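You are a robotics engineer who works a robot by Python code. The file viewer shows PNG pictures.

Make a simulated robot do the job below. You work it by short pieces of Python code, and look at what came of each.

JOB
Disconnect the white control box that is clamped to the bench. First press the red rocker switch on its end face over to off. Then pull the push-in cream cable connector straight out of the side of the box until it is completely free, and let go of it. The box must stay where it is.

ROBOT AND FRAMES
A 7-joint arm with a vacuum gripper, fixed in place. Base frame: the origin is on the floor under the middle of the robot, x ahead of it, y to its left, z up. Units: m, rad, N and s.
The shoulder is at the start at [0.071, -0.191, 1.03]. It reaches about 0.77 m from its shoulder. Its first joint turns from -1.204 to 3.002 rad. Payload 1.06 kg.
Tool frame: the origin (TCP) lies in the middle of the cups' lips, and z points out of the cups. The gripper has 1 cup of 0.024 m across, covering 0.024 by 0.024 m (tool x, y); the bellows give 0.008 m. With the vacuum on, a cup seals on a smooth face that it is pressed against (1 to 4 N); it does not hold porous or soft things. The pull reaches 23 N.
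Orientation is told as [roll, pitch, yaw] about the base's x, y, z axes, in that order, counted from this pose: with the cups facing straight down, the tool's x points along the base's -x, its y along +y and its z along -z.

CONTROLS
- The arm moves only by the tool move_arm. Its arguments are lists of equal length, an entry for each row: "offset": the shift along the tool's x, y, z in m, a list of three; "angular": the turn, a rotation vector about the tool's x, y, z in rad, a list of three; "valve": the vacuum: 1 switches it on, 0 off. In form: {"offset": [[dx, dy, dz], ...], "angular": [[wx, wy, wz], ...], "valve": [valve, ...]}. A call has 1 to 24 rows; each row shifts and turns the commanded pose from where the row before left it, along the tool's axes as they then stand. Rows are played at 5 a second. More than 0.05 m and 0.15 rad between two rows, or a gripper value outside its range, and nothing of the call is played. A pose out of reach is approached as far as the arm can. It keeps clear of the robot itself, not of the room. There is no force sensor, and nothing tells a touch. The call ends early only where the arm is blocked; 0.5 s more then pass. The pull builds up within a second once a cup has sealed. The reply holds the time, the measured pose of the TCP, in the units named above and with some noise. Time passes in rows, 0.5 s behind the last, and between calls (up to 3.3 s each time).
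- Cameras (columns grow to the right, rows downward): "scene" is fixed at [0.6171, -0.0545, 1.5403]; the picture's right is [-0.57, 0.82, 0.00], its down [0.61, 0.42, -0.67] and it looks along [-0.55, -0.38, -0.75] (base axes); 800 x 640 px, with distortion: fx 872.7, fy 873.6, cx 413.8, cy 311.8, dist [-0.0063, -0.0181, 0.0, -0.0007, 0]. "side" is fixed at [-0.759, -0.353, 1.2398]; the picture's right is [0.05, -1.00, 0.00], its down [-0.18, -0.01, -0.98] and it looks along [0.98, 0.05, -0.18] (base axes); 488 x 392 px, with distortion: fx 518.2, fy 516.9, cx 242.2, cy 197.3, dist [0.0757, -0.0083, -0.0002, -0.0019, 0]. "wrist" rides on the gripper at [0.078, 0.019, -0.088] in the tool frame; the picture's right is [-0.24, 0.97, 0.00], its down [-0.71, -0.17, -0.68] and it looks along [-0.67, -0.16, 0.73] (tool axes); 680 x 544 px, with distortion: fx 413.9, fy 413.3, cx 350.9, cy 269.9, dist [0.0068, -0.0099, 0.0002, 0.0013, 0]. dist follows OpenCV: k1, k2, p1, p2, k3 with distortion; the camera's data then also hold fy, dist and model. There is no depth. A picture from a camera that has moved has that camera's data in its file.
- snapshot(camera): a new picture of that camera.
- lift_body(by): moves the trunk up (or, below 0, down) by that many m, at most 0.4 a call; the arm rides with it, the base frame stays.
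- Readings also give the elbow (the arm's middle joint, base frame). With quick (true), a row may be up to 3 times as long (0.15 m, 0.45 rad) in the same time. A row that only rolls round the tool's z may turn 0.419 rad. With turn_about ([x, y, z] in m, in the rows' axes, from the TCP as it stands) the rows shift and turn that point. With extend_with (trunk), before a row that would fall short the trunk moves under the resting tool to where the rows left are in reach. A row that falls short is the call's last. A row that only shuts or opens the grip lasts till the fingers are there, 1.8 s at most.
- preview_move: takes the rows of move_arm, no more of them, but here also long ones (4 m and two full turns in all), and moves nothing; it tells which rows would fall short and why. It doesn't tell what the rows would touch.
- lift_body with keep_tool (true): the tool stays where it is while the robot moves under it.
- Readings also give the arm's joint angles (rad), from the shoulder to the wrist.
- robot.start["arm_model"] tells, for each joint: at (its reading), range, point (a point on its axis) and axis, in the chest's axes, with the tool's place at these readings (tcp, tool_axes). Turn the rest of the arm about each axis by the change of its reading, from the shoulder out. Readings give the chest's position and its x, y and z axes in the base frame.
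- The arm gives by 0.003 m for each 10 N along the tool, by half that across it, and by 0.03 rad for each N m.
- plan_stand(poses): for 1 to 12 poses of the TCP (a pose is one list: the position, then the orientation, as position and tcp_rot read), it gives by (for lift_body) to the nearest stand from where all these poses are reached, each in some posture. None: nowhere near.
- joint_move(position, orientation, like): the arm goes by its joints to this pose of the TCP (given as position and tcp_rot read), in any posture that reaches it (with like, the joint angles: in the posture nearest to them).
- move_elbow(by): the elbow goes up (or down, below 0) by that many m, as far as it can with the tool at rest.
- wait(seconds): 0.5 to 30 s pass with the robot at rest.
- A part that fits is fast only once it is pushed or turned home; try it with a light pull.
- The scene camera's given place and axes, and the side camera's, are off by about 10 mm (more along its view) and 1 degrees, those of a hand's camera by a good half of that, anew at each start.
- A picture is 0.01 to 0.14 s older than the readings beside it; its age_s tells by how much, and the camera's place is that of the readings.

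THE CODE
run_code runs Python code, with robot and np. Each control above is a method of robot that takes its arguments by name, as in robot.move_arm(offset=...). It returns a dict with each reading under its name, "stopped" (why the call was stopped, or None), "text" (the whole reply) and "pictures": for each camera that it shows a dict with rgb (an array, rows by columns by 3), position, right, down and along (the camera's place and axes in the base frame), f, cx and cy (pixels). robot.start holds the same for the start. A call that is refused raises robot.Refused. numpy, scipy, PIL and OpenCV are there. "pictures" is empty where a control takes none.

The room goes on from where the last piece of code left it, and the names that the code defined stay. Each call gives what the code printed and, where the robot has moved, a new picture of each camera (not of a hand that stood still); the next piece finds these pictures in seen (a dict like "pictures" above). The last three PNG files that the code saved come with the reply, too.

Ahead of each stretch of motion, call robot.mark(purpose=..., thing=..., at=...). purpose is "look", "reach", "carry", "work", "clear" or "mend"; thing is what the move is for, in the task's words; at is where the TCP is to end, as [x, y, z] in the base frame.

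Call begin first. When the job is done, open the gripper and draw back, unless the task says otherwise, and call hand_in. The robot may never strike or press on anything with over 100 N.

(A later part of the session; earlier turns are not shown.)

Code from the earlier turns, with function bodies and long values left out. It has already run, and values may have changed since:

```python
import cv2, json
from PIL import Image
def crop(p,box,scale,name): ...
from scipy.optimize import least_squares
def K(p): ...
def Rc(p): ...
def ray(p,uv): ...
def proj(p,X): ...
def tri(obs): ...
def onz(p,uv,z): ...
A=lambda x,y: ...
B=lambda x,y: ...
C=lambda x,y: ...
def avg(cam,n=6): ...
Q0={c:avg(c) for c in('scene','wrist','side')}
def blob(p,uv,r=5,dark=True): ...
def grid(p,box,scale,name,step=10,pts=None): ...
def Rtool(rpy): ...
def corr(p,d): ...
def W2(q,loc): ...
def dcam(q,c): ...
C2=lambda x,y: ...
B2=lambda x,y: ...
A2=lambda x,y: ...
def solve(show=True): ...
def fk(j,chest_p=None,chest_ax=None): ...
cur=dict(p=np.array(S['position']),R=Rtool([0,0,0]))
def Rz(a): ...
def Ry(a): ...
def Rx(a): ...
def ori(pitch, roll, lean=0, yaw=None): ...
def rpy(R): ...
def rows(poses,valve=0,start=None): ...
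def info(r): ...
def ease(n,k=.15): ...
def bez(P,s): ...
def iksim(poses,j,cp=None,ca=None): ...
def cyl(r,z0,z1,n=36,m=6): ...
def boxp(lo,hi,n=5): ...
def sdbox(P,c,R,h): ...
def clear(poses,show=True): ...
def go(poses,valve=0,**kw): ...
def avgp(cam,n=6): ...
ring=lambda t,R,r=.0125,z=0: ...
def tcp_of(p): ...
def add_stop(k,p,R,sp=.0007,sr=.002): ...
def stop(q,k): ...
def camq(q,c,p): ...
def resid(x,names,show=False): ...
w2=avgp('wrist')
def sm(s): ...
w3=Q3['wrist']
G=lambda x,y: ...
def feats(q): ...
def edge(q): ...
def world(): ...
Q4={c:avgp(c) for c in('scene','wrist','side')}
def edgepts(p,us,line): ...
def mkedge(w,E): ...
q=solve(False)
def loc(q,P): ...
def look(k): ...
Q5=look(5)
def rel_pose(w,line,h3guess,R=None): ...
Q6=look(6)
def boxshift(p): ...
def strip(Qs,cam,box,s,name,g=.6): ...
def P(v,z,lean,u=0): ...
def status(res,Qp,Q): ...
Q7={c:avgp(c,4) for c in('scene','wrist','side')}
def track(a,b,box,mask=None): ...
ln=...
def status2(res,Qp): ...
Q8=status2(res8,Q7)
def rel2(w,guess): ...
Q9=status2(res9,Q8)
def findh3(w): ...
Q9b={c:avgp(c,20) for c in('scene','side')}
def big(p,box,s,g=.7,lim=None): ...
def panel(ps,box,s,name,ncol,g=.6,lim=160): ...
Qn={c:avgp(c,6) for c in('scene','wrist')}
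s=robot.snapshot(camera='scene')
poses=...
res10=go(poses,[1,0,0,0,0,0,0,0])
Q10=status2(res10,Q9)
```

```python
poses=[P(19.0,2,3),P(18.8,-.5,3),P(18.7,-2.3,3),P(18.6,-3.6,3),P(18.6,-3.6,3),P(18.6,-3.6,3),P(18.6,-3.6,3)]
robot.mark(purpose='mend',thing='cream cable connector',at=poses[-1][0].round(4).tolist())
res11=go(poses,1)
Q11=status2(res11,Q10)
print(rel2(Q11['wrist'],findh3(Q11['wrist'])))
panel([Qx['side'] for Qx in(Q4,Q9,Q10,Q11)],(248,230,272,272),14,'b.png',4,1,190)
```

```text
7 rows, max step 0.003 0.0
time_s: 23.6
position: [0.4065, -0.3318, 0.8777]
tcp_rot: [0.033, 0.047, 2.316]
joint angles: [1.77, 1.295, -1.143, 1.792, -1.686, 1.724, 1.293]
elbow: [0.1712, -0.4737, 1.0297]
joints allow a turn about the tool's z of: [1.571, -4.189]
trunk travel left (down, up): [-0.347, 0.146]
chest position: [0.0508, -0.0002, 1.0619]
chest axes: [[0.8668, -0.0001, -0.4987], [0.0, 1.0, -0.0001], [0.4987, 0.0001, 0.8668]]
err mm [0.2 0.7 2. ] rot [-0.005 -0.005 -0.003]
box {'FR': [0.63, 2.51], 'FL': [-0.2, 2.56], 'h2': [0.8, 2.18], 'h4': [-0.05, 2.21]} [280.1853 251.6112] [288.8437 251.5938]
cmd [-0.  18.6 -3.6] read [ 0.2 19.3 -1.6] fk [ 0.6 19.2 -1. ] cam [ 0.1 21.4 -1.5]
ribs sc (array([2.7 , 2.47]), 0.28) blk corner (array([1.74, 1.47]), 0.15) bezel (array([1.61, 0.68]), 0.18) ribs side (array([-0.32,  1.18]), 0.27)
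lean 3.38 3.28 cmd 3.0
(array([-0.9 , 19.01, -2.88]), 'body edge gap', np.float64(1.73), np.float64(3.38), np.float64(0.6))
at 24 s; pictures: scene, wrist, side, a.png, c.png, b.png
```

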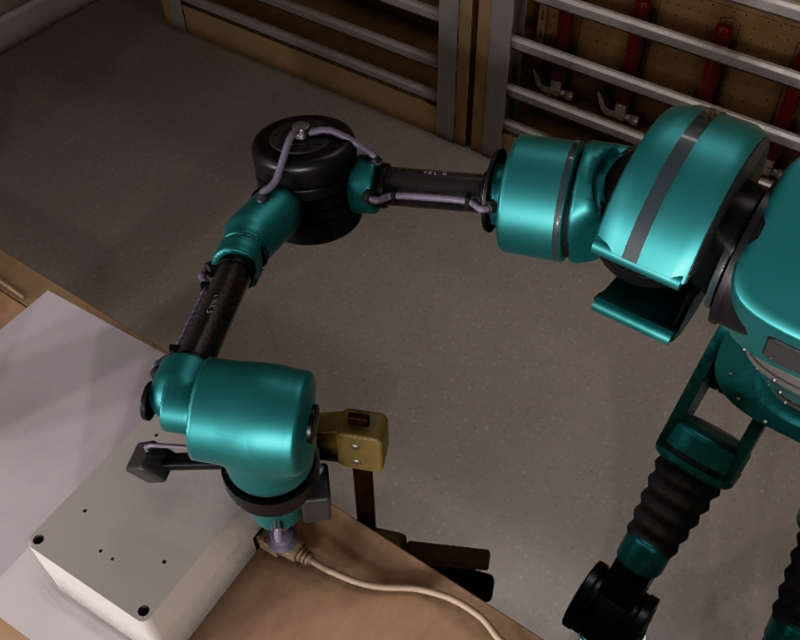

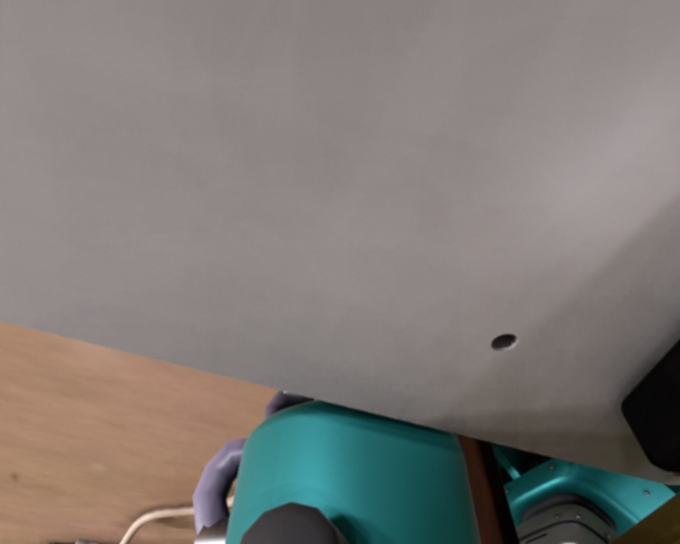

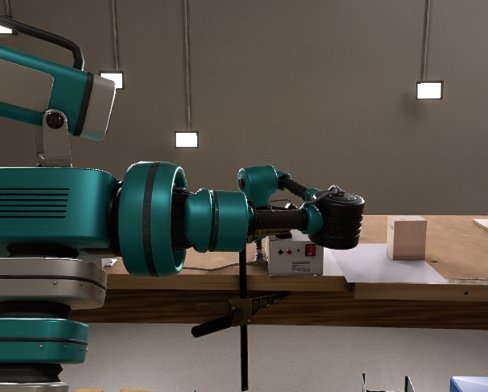

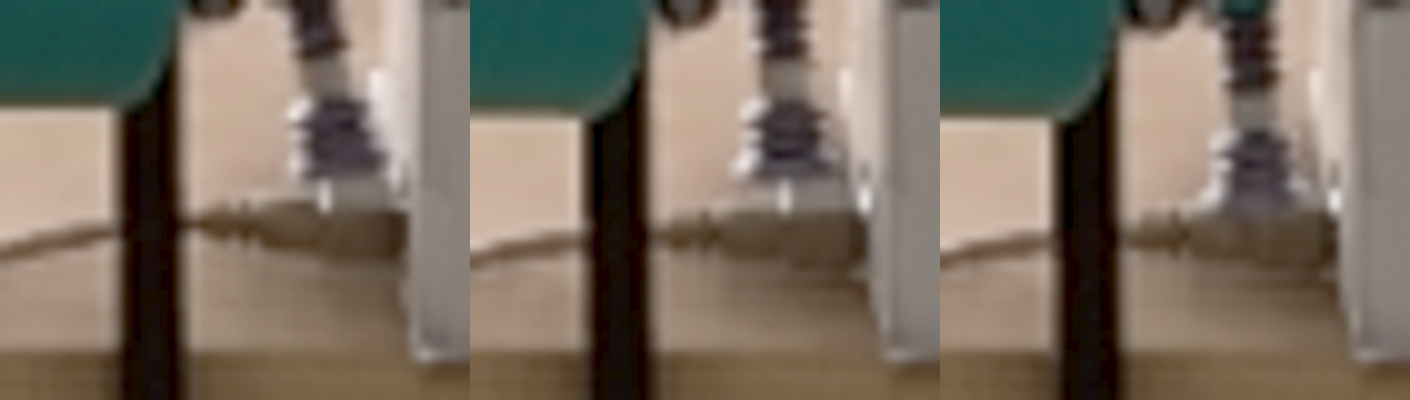

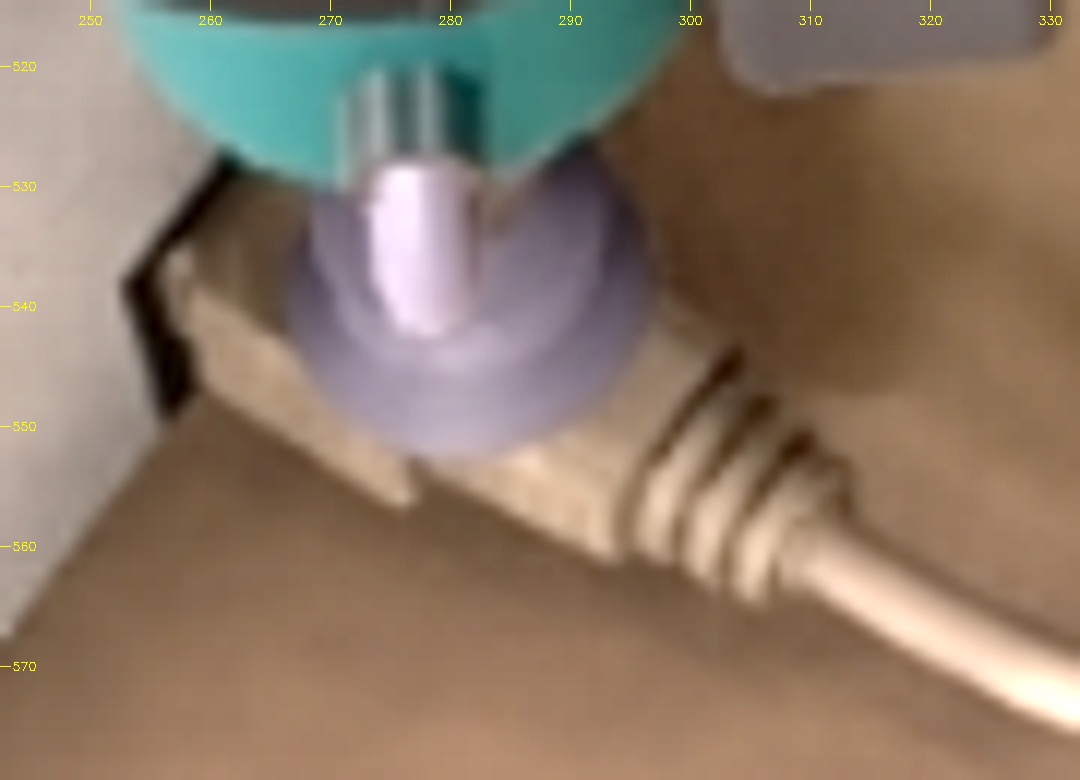

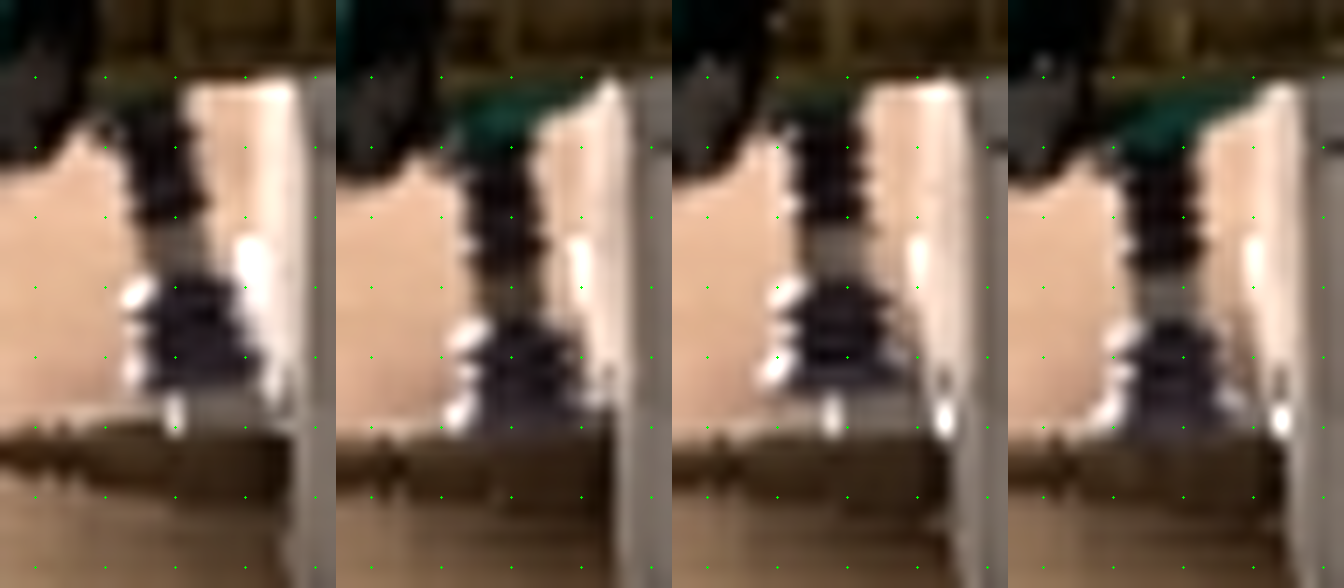

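```python
poses=[P(19.4,-1.5,2.6),P(20.4,.3,1.9),P(21.4,1.3,1.2),P(22.3,1.8,.6),P(23,1.8,0)]
robot.mark(purpose='work',thing='cream cable connector',at=poses[-1][0].round(4).tolist())
res12=go(poses,1)
Q12=status2(res12,Q11)
print(rel2(Q12['wrist'],findh3(Q12['wrist'])))
```

```text
5 rows, max step 0.0022 0.012
time_s: 24.9
position: [0.4056, -0.33, 0.8799]
tcp_rot: [0.008, 0.002, 2.319]
joint angles: [1.759, 1.306, -1.133, 1.777, -1.639, 1.707, 1.271]
elbow: [0.1695, -0.4752, 1.0305]
joints allow a turn about the tool's z of: [1.745, -4.189]
trunk travel left (down, up): [-0.347, 0.146]
chest position: [0.0499, -0.0008, 1.062]
chest axes: [[0.8665, 0.0003, -0.4991], [0.0, 1.0, 0.0006], [0.4991, -0.0006, 0.8665]]
err mm [-0.5 -1.9 -1.2] rot [-0.007  0.005  0.   ]
box {'FR': [0.61, 2.87], 'FL': [-0.4, 2.9], 'h2': [0.7, 2.57], 'h4': [-0.25, 2.43]} [280.1832 251.672 ] [288.8138 251.5214]
cmd [ 0.  23.   1.8] read [-0.6 21.1  0.6] fk [-1.6 20.5  0.6] cam [ 0.4 22.1 -0.3]
ribs sc (array([2.96, 1.28]), 0.17) blk corner (array([3.19, 1.44]), 0.13) bezel (array([2.06, 0.65]), 0.17) ribs side (array([-0.26, -0.03]), 0.24)
lean 0.5 0.38 cmd -0.0
(array([-1.4 , 19.69, -1.38]), 'body edge gap', np.float64(-0.34), np.float64(0.5), np.float64(0.5))
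at 25 s; pictures: scene, wrist, side, a.png, b.png, c.png
```

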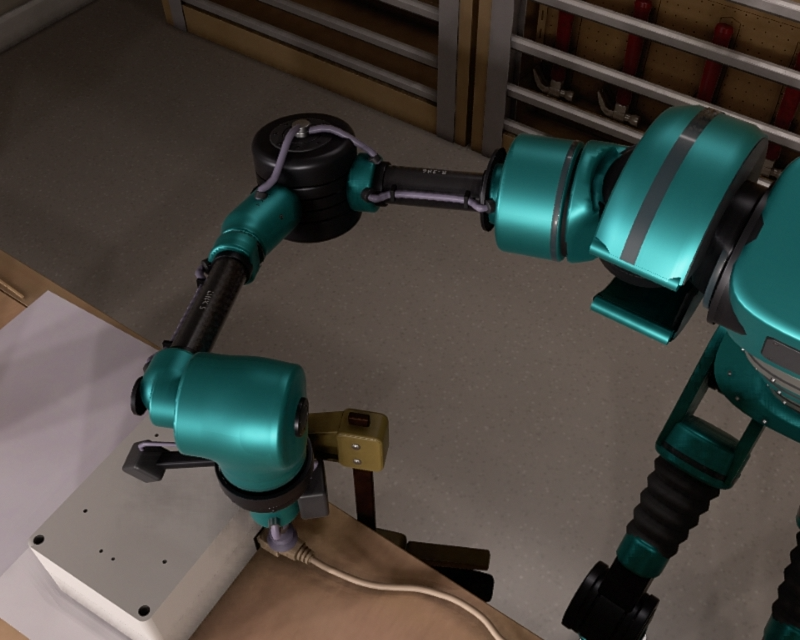

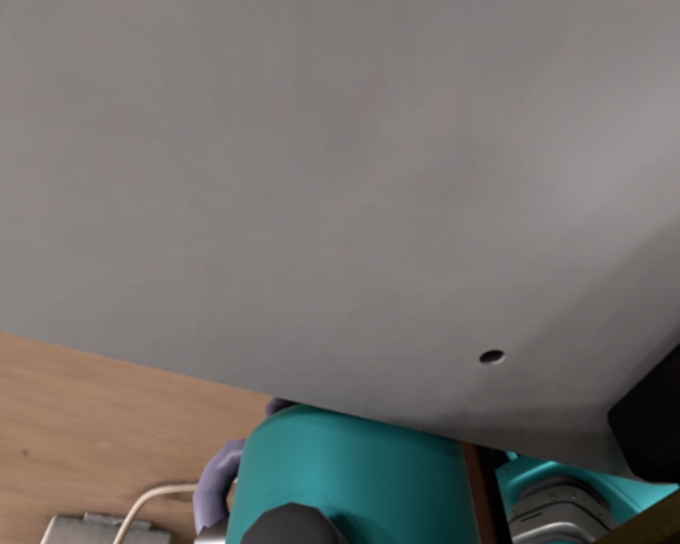

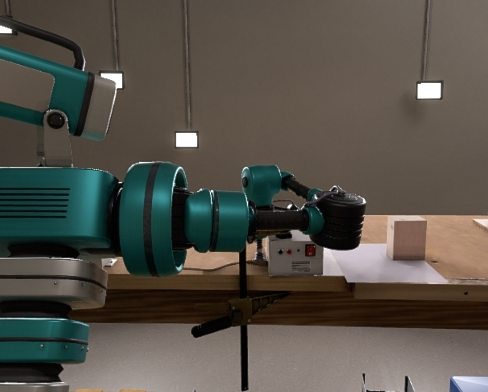

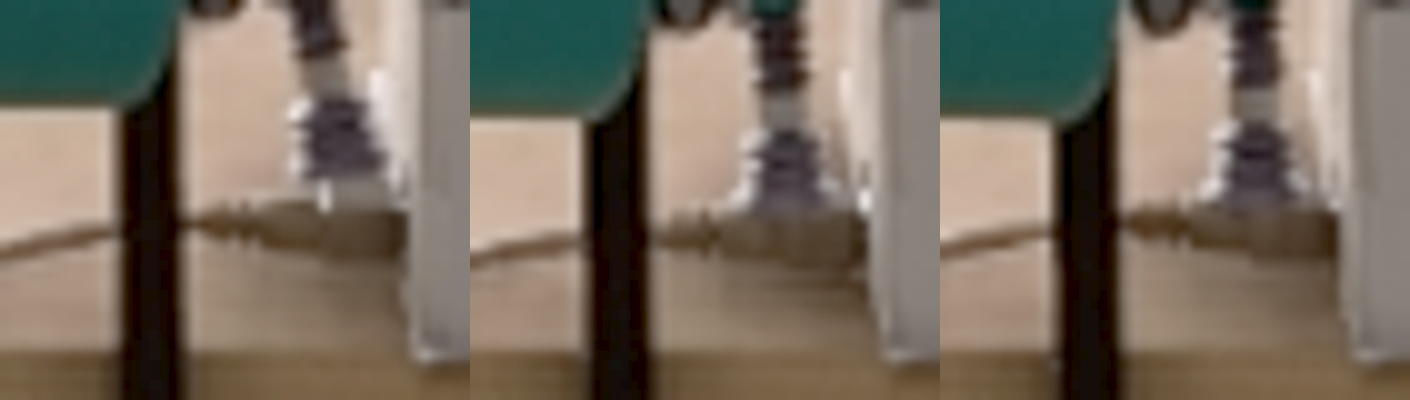

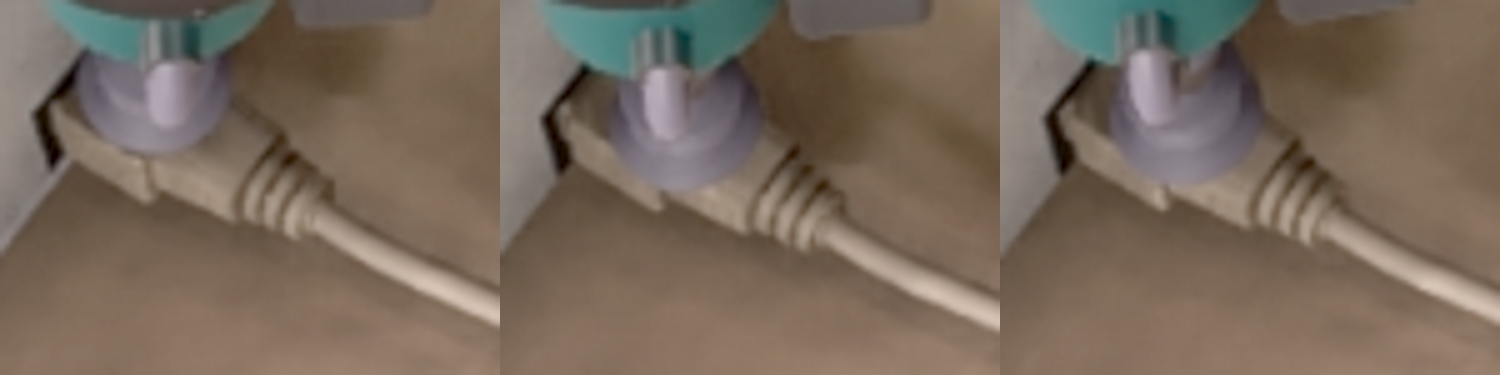

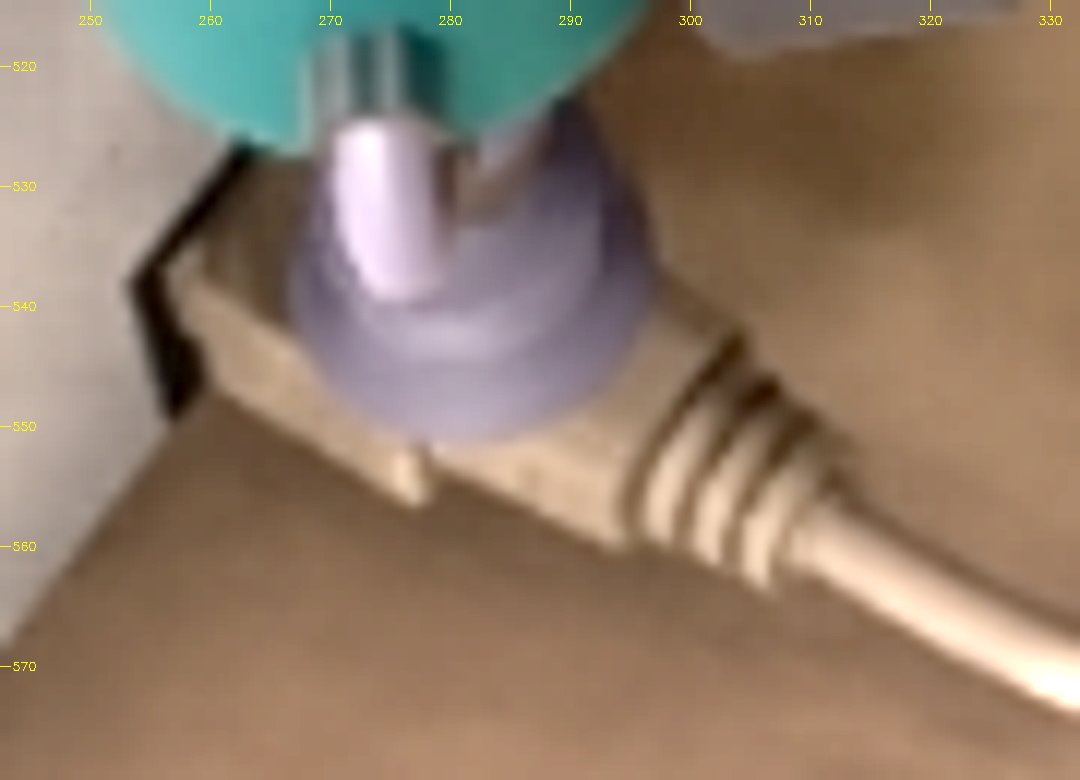

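```python
poses=[P(24,1.7,-.3),P(25,1.7,-.6),P(25.8,1.7,-.8)]
robot.mark(purpose='work',thing='cream cable connector',at=poses[-1][0].round(4).tolist())
res13=go(poses,1)
def track(a,b,box,rng=((-3,14),(-3,10))):
    A_=cv2.GaussianBlur(a['rgb'].astype(np.float32).mean(2),(0,0),.7);B_=cv2.GaussianBlur(b['rgb'].astype(np.float32).mean(2),(0,0),.7)
    yy,xx=np.mgrid[box[1]:box[3],box[0]:box[2]].astype(np.float32);T=A_[box[1]:box[3],box[0]:box[2]];T=(T-T.mean())/T.std()
    from scipy.ndimage import map_coordinates as mc, spline_filter
    Bs=spline_filter(B_,3)
    def fr(d):
        W=mc(Bs,[yy+d[1],xx+d[0]],order=3,prefilter=False);return ((W-W.mean())/W.std()-T).ravel()
    best=min(((np.sum(fr((dx,dy))**2),dx,dy) for dx in range(*rng[0]) for dy in range(*rng[1])))
    s=least_squares(fr,np.array(best[1:],float)+.01,x_scale=1);return s.x.round(2),round(float(np.sqrt(np.mean(s.fun**2))),2)
Q13=status2(res13,Q12)
print(rel2(Q13['wrist'],findh3(Q13['wrist'])))
```

```text
3 rows, max step 0.001 0.005
time_s: 25.7
position: [0.4056, -0.3289, 0.8809]
tcp_rot: [-0.002, -0.006, 2.317]
joint angles: [1.756, 1.307, -1.129, 1.777, -1.628, 1.7, 1.272]
elbow: [0.1695, -0.4752, 1.0305]
joints allow a turn about the tool's z of: [1.571, -4.189]
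trunk travel left (down, up): [-0.347, 0.146]
chest position: [0.05, -0.0012, 1.062]
chest axes: [[0.8665, 0.0005, -0.4991], [0.0, 1.0, 0.001], [0.4991, -0.0009, 0.8665]]
err mm [-0.3 -3.6 -0.1] rot [-0.008  0.002 -0.002]
box {'FR': [0.7, 3.18], 'FL': [-0.38, 3.24], 'h2': [0.68, 2.79], 'h4': [-0.34, 2.74]} [279.8646 251.728 ] [288.5361 251.5682]
cmd [ 0.  25.8  1.7] read [-0.5 22.2  1.6] fk [-1.2 22.2  1.4] cam [ 0.7 23.7  0.2]
ribs sc (array([3.21, 1.36]), 0.2) blk corner (array([3.46, 1.57]), 0.13) bezel (array([2.31, 0.77]), 0.18) ribs side (array([-0.39,  0.  ]), 0.24)
lean -0.34 -0.34 cmd -0.8
(array([-1.32, 20.7 , -1.15]), 'body edge gap', np.float64(-0.12), np.float64(-0.34), np.float64(0.5))
at 26 s; pictures: scene, wrist, side, a.png, b.png, c.png
```

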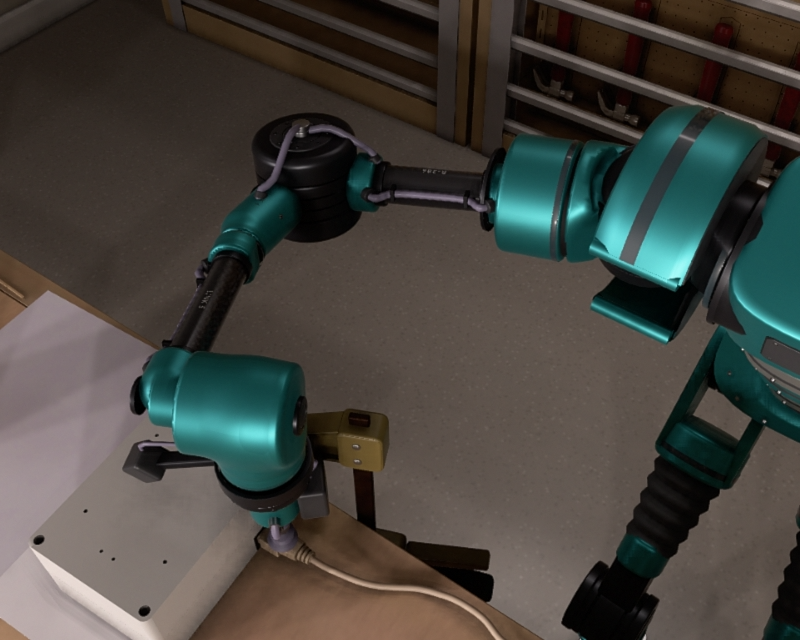

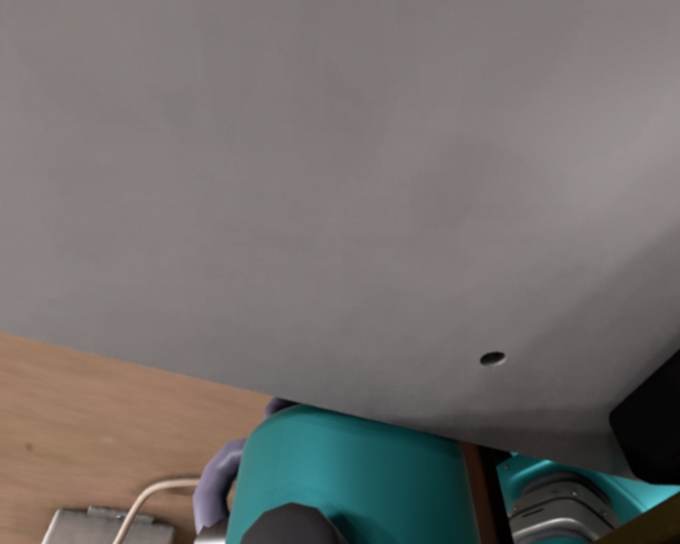

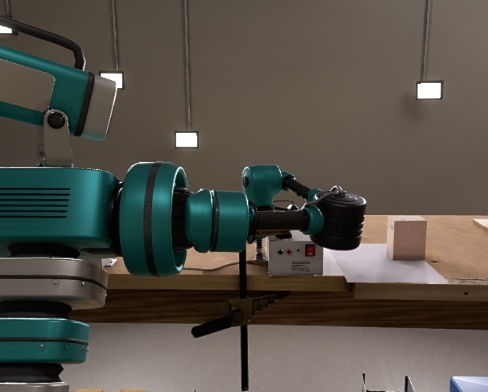

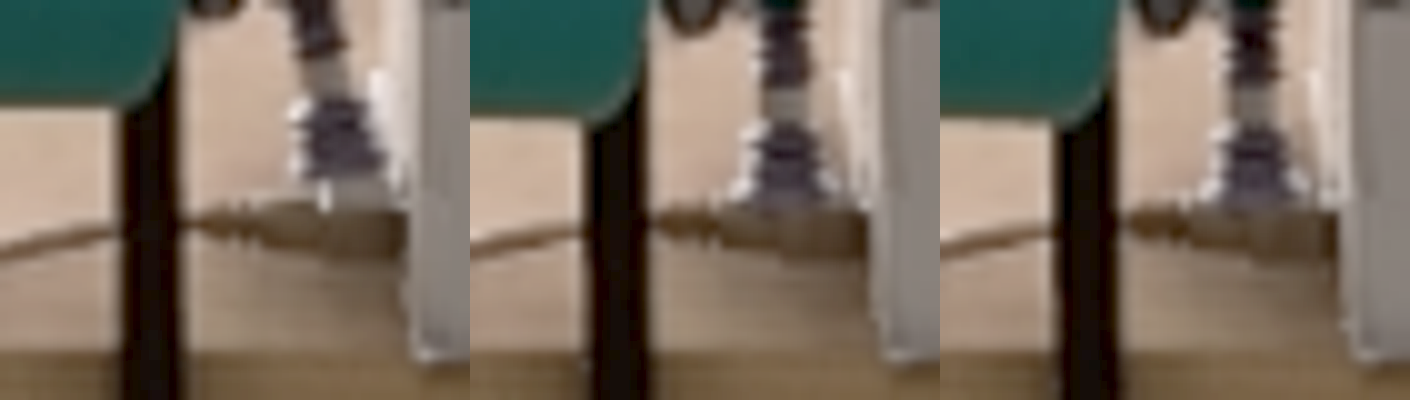

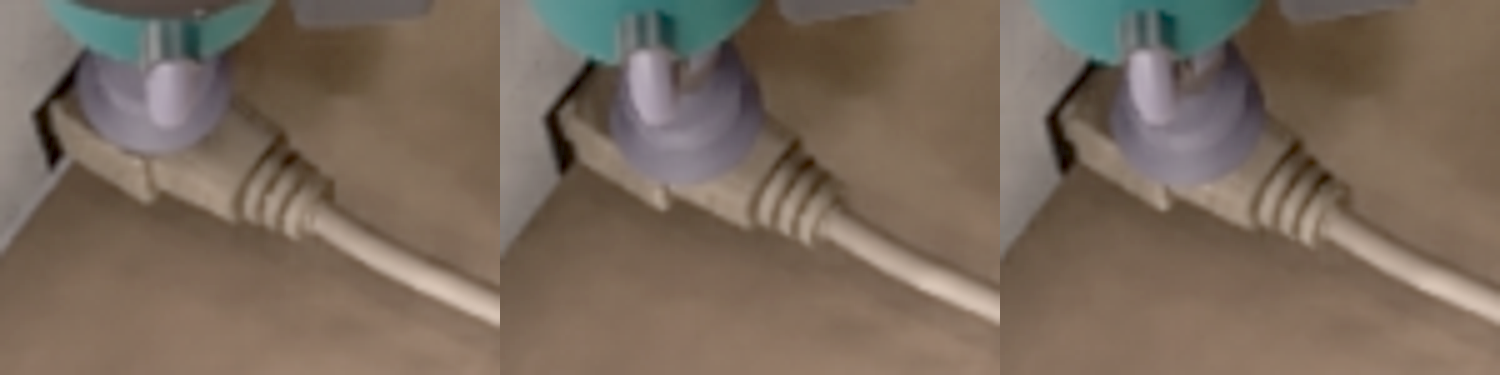

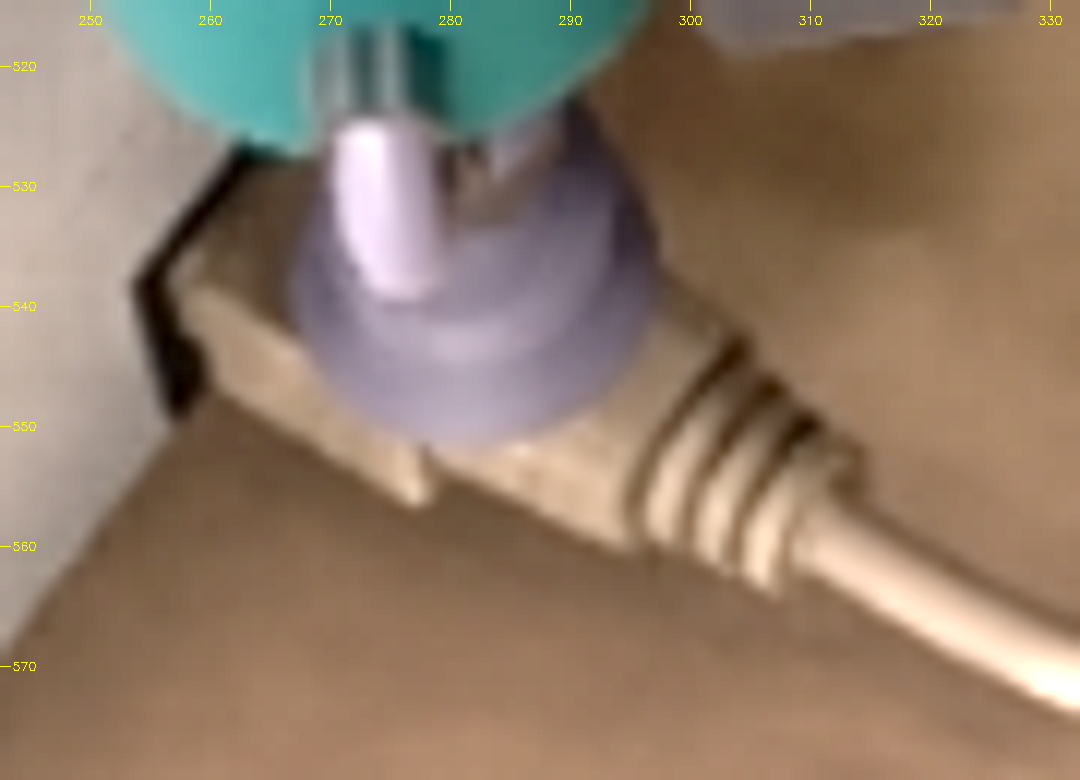

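```python
poses=[P(26.4,1.6,-1.3),P(27,1.5,-1.8),P(27.5,1.4,-2.3)]
robot.mark(purpose='work',thing='cream cable connector',at=poses[-1][0].round(4).tolist())
res14=go(poses,1)
Q14=status2(res14,Q13)
print(rel2(Q14['wrist'],findh3(Q14['wrist'])))
print('clamp head',track(Q0['scene'],Q14['scene'],(345,408,388,470)))
```

```text
3 rows, max step 0.0006 0.009
time_s: 26.6
position: [0.4035, -0.3272, 0.8796]
tcp_rot: [-0.024, -0.025, 2.316]
joint angles: [1.745, 1.314, -1.124, 1.773, -1.606, 1.681, 1.265]
elbow: [0.1667, -0.4777, 1.029]
joints allow a turn about the tool's z of: [1.745, -4.189]
trunk travel left (down, up): [-0.347, 0.146]
chest position: [0.0498, -0.0013, 1.062]
chest axes: [[0.8666, 0.0006, -0.4989], [0.0, 1.0, 0.0011], [0.4989, -0.001, 0.8666]]
err mm [-2.4 -3.6 -1.1] rot [-0.005 -0.003 -0.003]
box {'FR': [0.88, 4.13], 'FL': [-0.61, 4.08], 'h2': [0.8, 3.6], 'h4': [-0.5, 3.52]} [279.8196 251.5466] [288.4634 251.6909]
cmd [-0.  27.5  1.4] read [-2.5 24.   0.3] fk [-1.5 23.7  0.8] cam [-1.1 24.8 -0.1]
ribs sc (array([4.29, 1.72]), 0.2) blk corner (array([3.78, 1.68]), 0.16) bezel (array([2.88, 1.  ]), 0.18) ribs side (array([-0.24,  0.3 ]), 0.27)
lean -1.97 -1.98 cmd -2.3
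(array([-1.88, 22.83, -1.44]), 'body edge gap', np.float64(0.48), np.float64(-1.97), np.float64(0.6))
clamp head (array([2.22, 1.45]), 0.29)
at 27 s; pictures: scene, wrist, side, a.png, b.png, c.png
```

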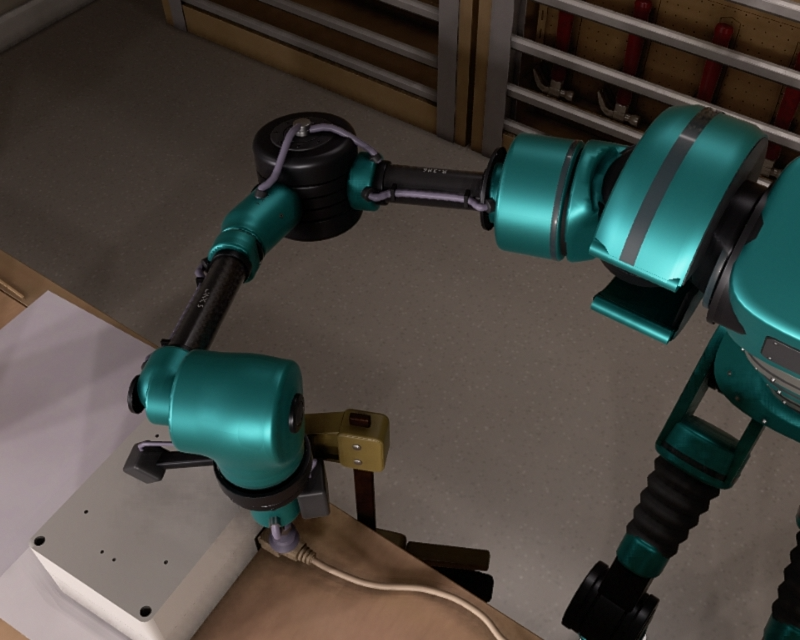

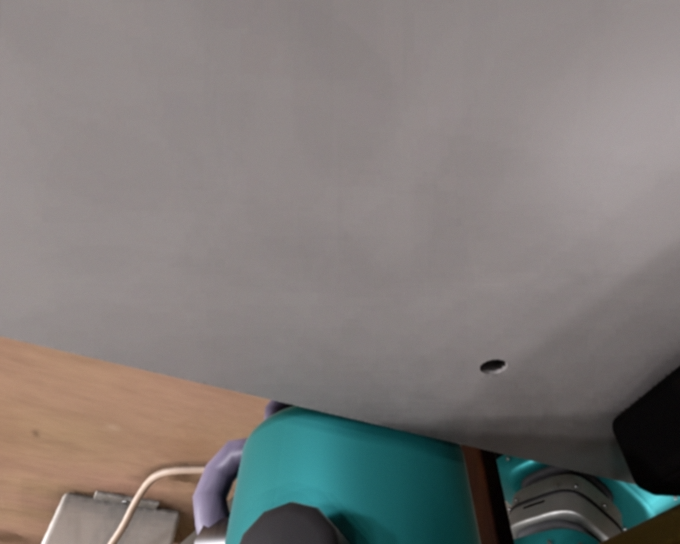

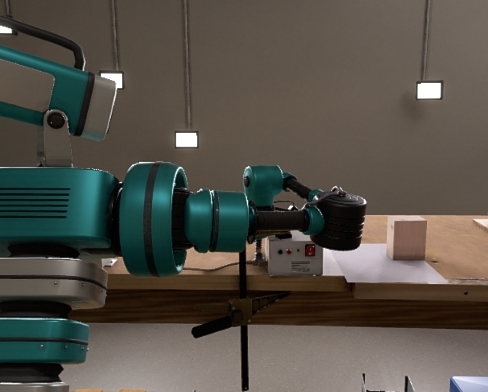

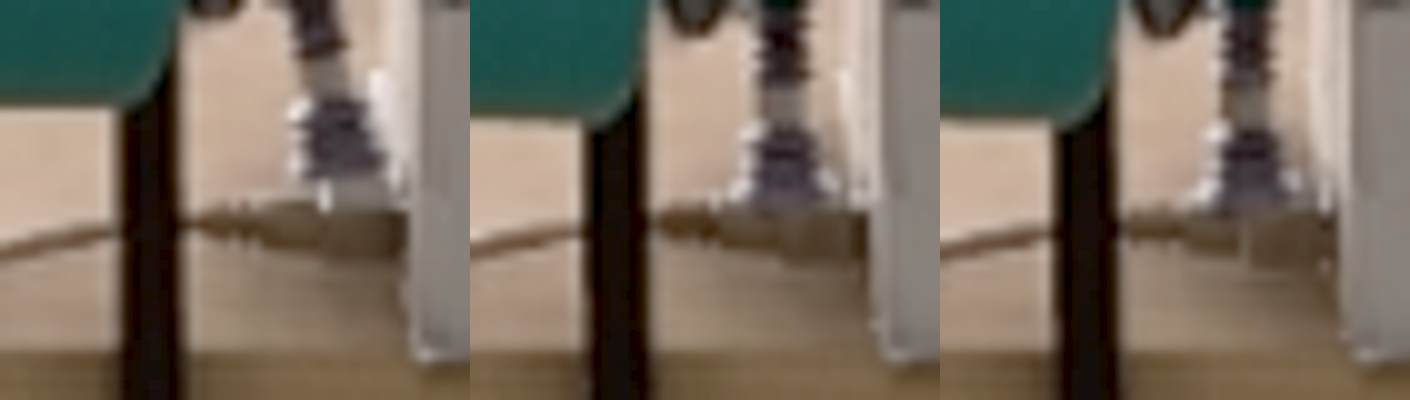

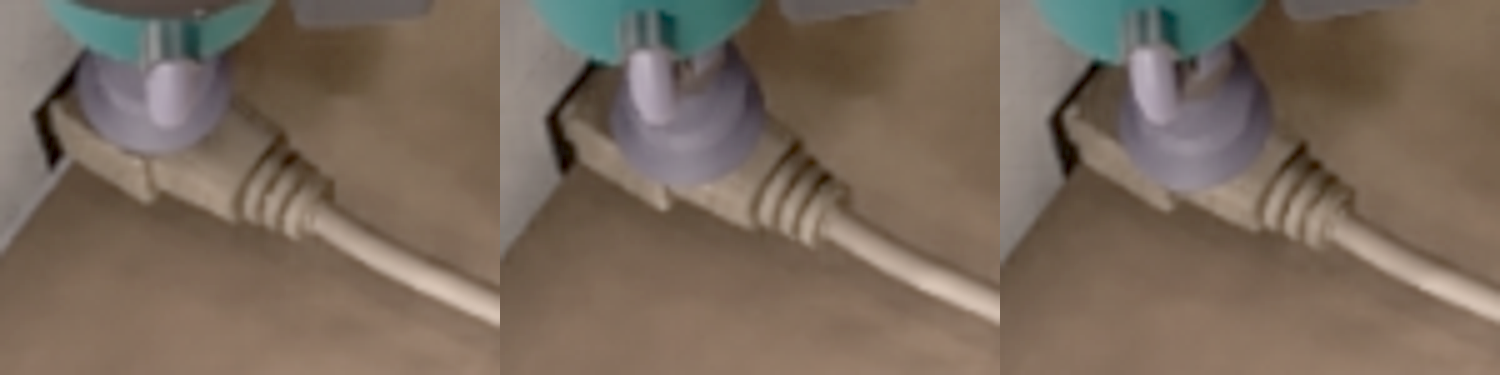

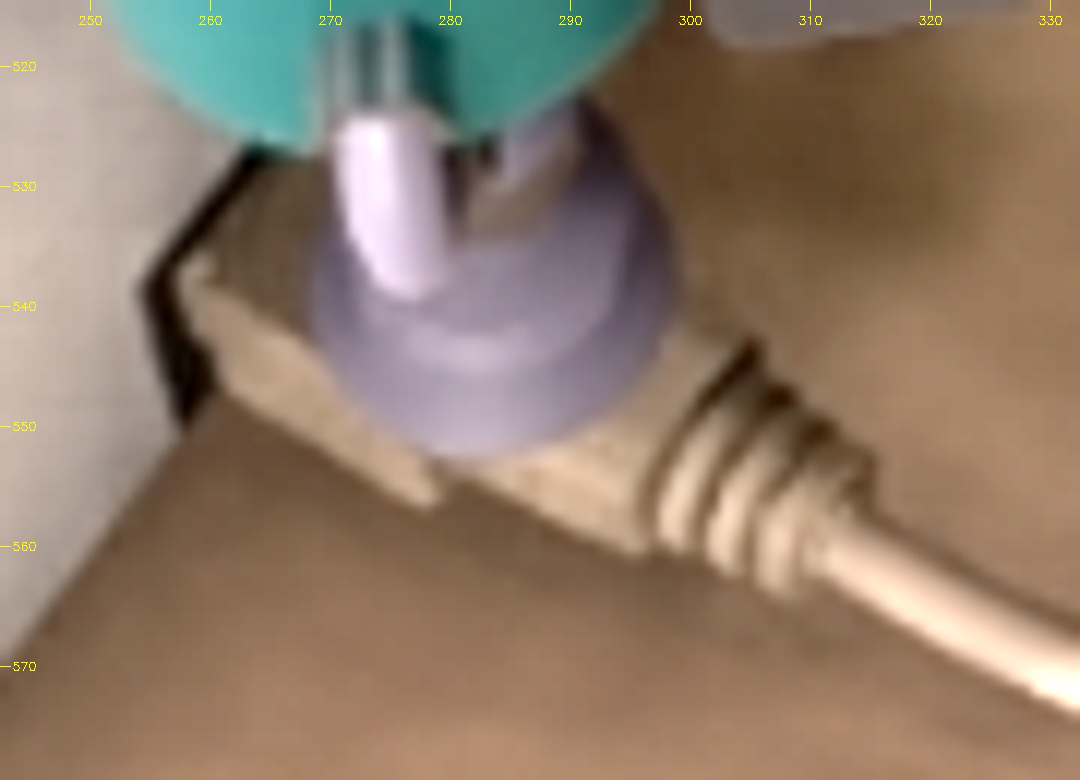

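```python
def rock(v0,adv,ncyc,dn=(-3.6,4.0),upp=(3.6,-1.8),mid=(.8,.3)):
    seq=[]
    for c in range(ncyc):
        seq+=[(.5*(mid[0]+dn[0]),.5*(mid[1]+dn[1])),dn,dn,mid,upp,upp]
    seq+=[mid]
    n=len(seq)
    return [P(v0+adv*(i+1)/n+.13*l,z,l) for i,(z,l) in enumerate(seq)]
poses=[P(26.2,.8,-1)]+rock(25.6,.6,2)
robot.mark(purpose='work',thing='cream cable connector',at=poses[-1][0].round(4).tolist())
res15=go(poses,1)
def status3(res,Qp):
    Q={c:avgp(c,5) for c in('scene','wrist','side')}
    print('box',{k:v for k,v in boxshift(Q['scene']).items() if k in('FR','FL','h2','h4')})
    print('cmd',loc(q,cur['p']).round(1),'read',loc(q,np.array(res['position'])).round(1),'fk',loc(q,fk(res['joint angles'],res['chest position'],res['chest axes'])[0]).round(1),'cam',loc(q,tcp_of(Q['wrist'])[0]).round(1),'lean',ln(tcp_of(Q['wrist'])[1]).round(2),ln(cur['R']).round(2))
    rb=track(Q4['scene'],Q['scene'],(290,545,310,564),((-2,45),(-3,28)));bz=track(Q4['scene'],Q['scene'],(247,535,255,552),((-1,6),(-1,4)))
    print('ribs',rb,'bezel',bz,'out,dip mm',np.linalg.solve(np.array([[.97,.15],[.59,.57]]),rb[0]-bz[0]).round(2))
    strip((Q4,Qp,Q),'side',(222,240,275,280),9,'a.png');strip((Qp,Q),'scene',(243,510,363,600),6,'b.png')
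    return Q
Q15=status3(res15,Q14)
print(rel2(Q15['wrist'],findh3(Q15['wrist'])))
```

```text
14 rows, max step 0.005 0.069
time_s: 29.6
position: [0.4059, -0.3254, 0.8813]
tcp_rot: [-0.003, 0.002, 2.315]
joint angles: [1.775, 1.304, -1.157, 1.785, -1.63, 1.689, 1.286]
elbow: [0.1696, -0.4755, 1.0315]
joints allow a turn about the tool's z of: [1.571, -4.189]
trunk travel left (down, up): [-0.347, 0.146]
chest position: [0.0501, 0.0006, 1.0627]
chest axes: [[0.8675, -0.0001, -0.4975], [0.0001, 1.0, -0.0001], [0.4975, 0.0001, 0.8675]]
err mm [-0.  -0.5  1.2] rot [ 0.006 -0.003 -0.004]
box {'FR': [0.96, 3.74], 'FL': [-0.56, 3.73], 'h2': [1.0, 3.27], 'h4': [-0.41, 3.02]}
cmd [ 0.  26.2  0.8] read [-0.  25.7  2. ] fk [-0.3 26.8  1.2] cam [-0.3 27.2 -0.1] lean 0.02 0.3
ribs (array([3.98, 1.33]), 0.24) bezel (array([2.49, 0.75]), 0.21) out,dip mm [ 1.64 -0.68]
(array([-1.41, 24.82, -0.71]), 'body edge gap', np.float64(4.34), np.float64(0.02), np.float64(0.8))
at 30 s; pictures: scene, wrist, side, a.png, b.png
```

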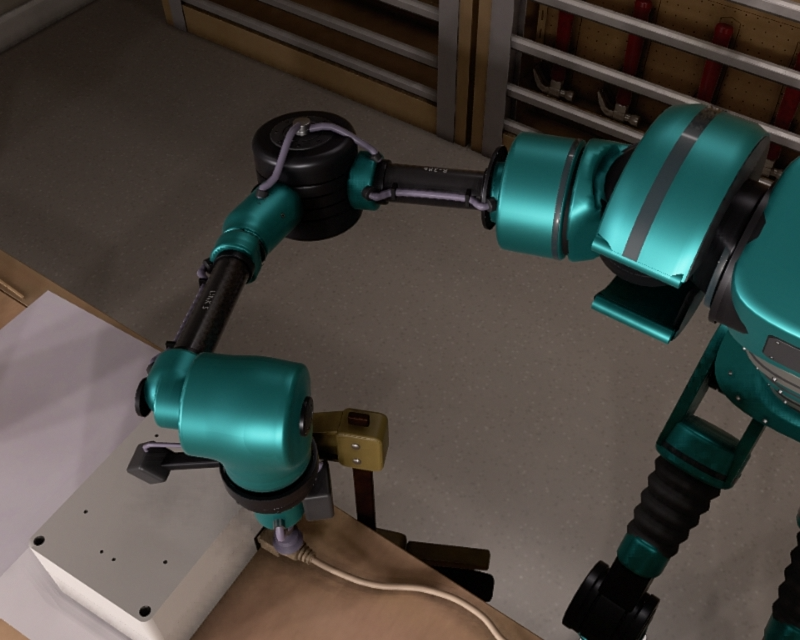

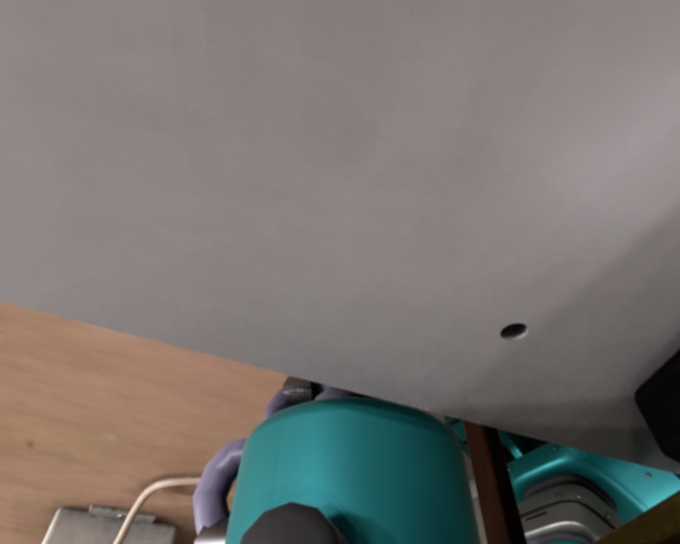

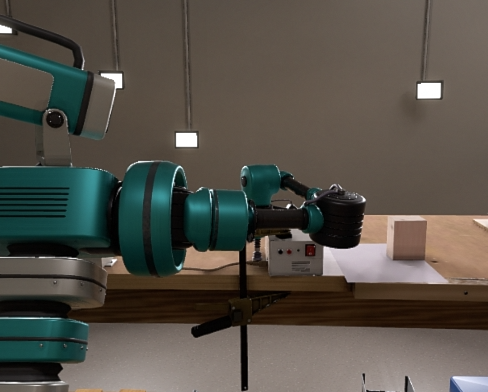

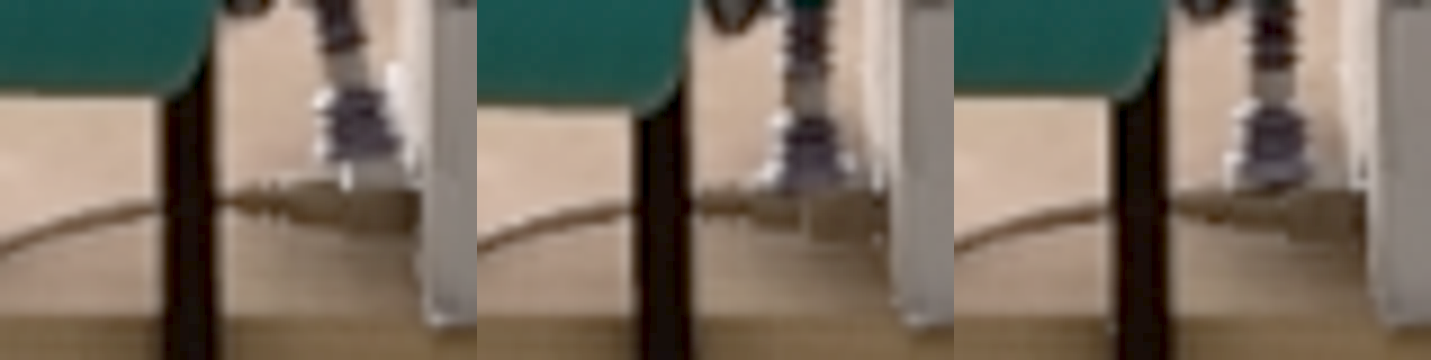

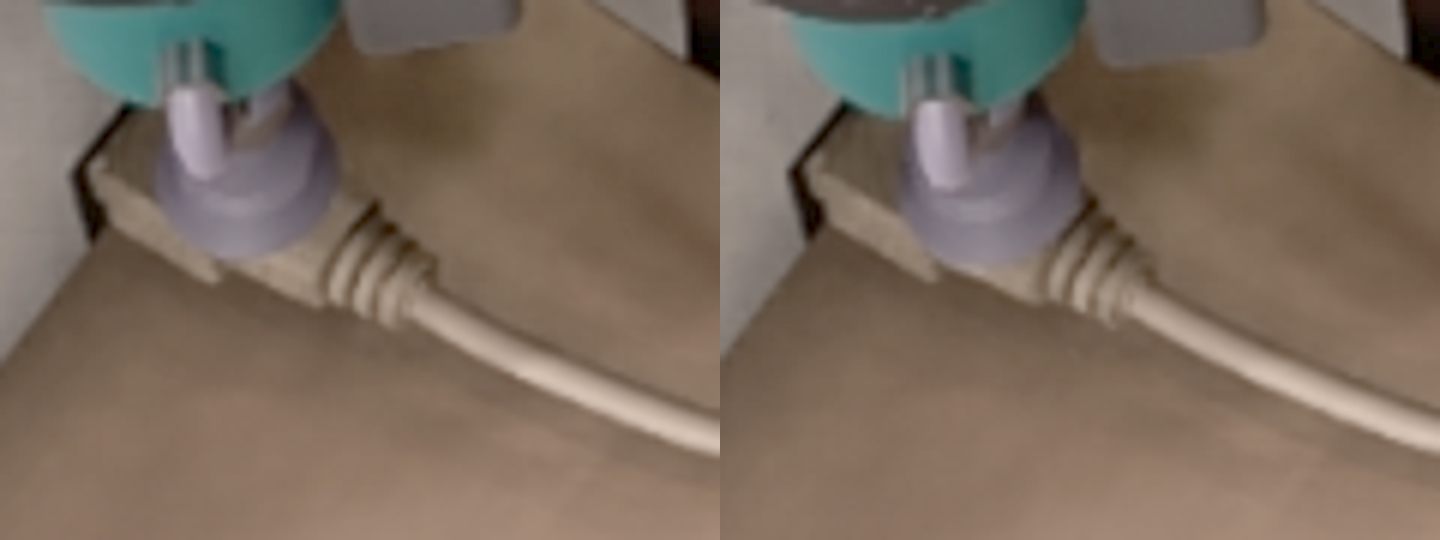

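```python
poses=[P(26.2,1.2,.3),P(26.2,1.8,.3),P(26,2.8,.4),P(23.5,3,1.4),P(20.5,3,2.7),P(18.5,2.5,3.5),P(18.3,0,3.5),P(18.2,-2.2,3.5),P(18.1,-3.8,3.5)]+[P(18.1,-3.8,3.5)]*3
robot.mark(purpose='mend',thing='cream cable connector',at=poses[-1][0].round(4).tolist())
res16=go(poses,[0]*6+[1]*6)
Q16=status3(res16,Q15)
print(rel2(Q16['wrist'],findh3(Q16['wrist'])))
```

```text
12 rows, max step 0.003 0.023
time_s: 32.6
position: [0.4059, -0.3317, 0.8775]
tcp_rot: [0.037, 0.045, 2.316]
joint angles: [1.778, 1.299, -1.161, 1.791, -1.682, 1.719, 1.292]
elbow: [0.1713, -0.4741, 1.0339]
joints allow a turn about the tool's z of: [1.571, -4.189]
trunk travel left (down, up): [-0.347, 0.146]
chest position: [0.0497, 0.0006, 1.0627]
chest axes: [[0.8677, -0.0001, -0.4971], [0.0, 1.0, -0.0001], [0.4971, 0.0001, 0.8677]]
err mm [-0.4  1.3  2. ] rot [ 0.003 -0.    -0.004]
box {'FR': [1.08, 3.78], 'FL': [-0.51, 3.77], 'h2': [0.96, 3.19], 'h4': [-0.36, 3.1]}
cmd [-0.  18.1 -3.8] read [-0.4 19.4 -1.8] fk [-1.6 19.2 -1.7] cam [-1.3 19.3 -1.3] lean 3.36 3.5
ribs (array([4.07, 1.66]), 0.22) bezel (array([2.42, 0.75]), 0.19) out,dip mm [ 1.73 -0.2 ]
(array([-1.93, 17.52, -2.83]), 'body edge gap', np.float64(0.22), np.float64(3.36), np.float64(0.7))
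at 33 s; pictures: scene, wrist, side, a.png, b.png
```

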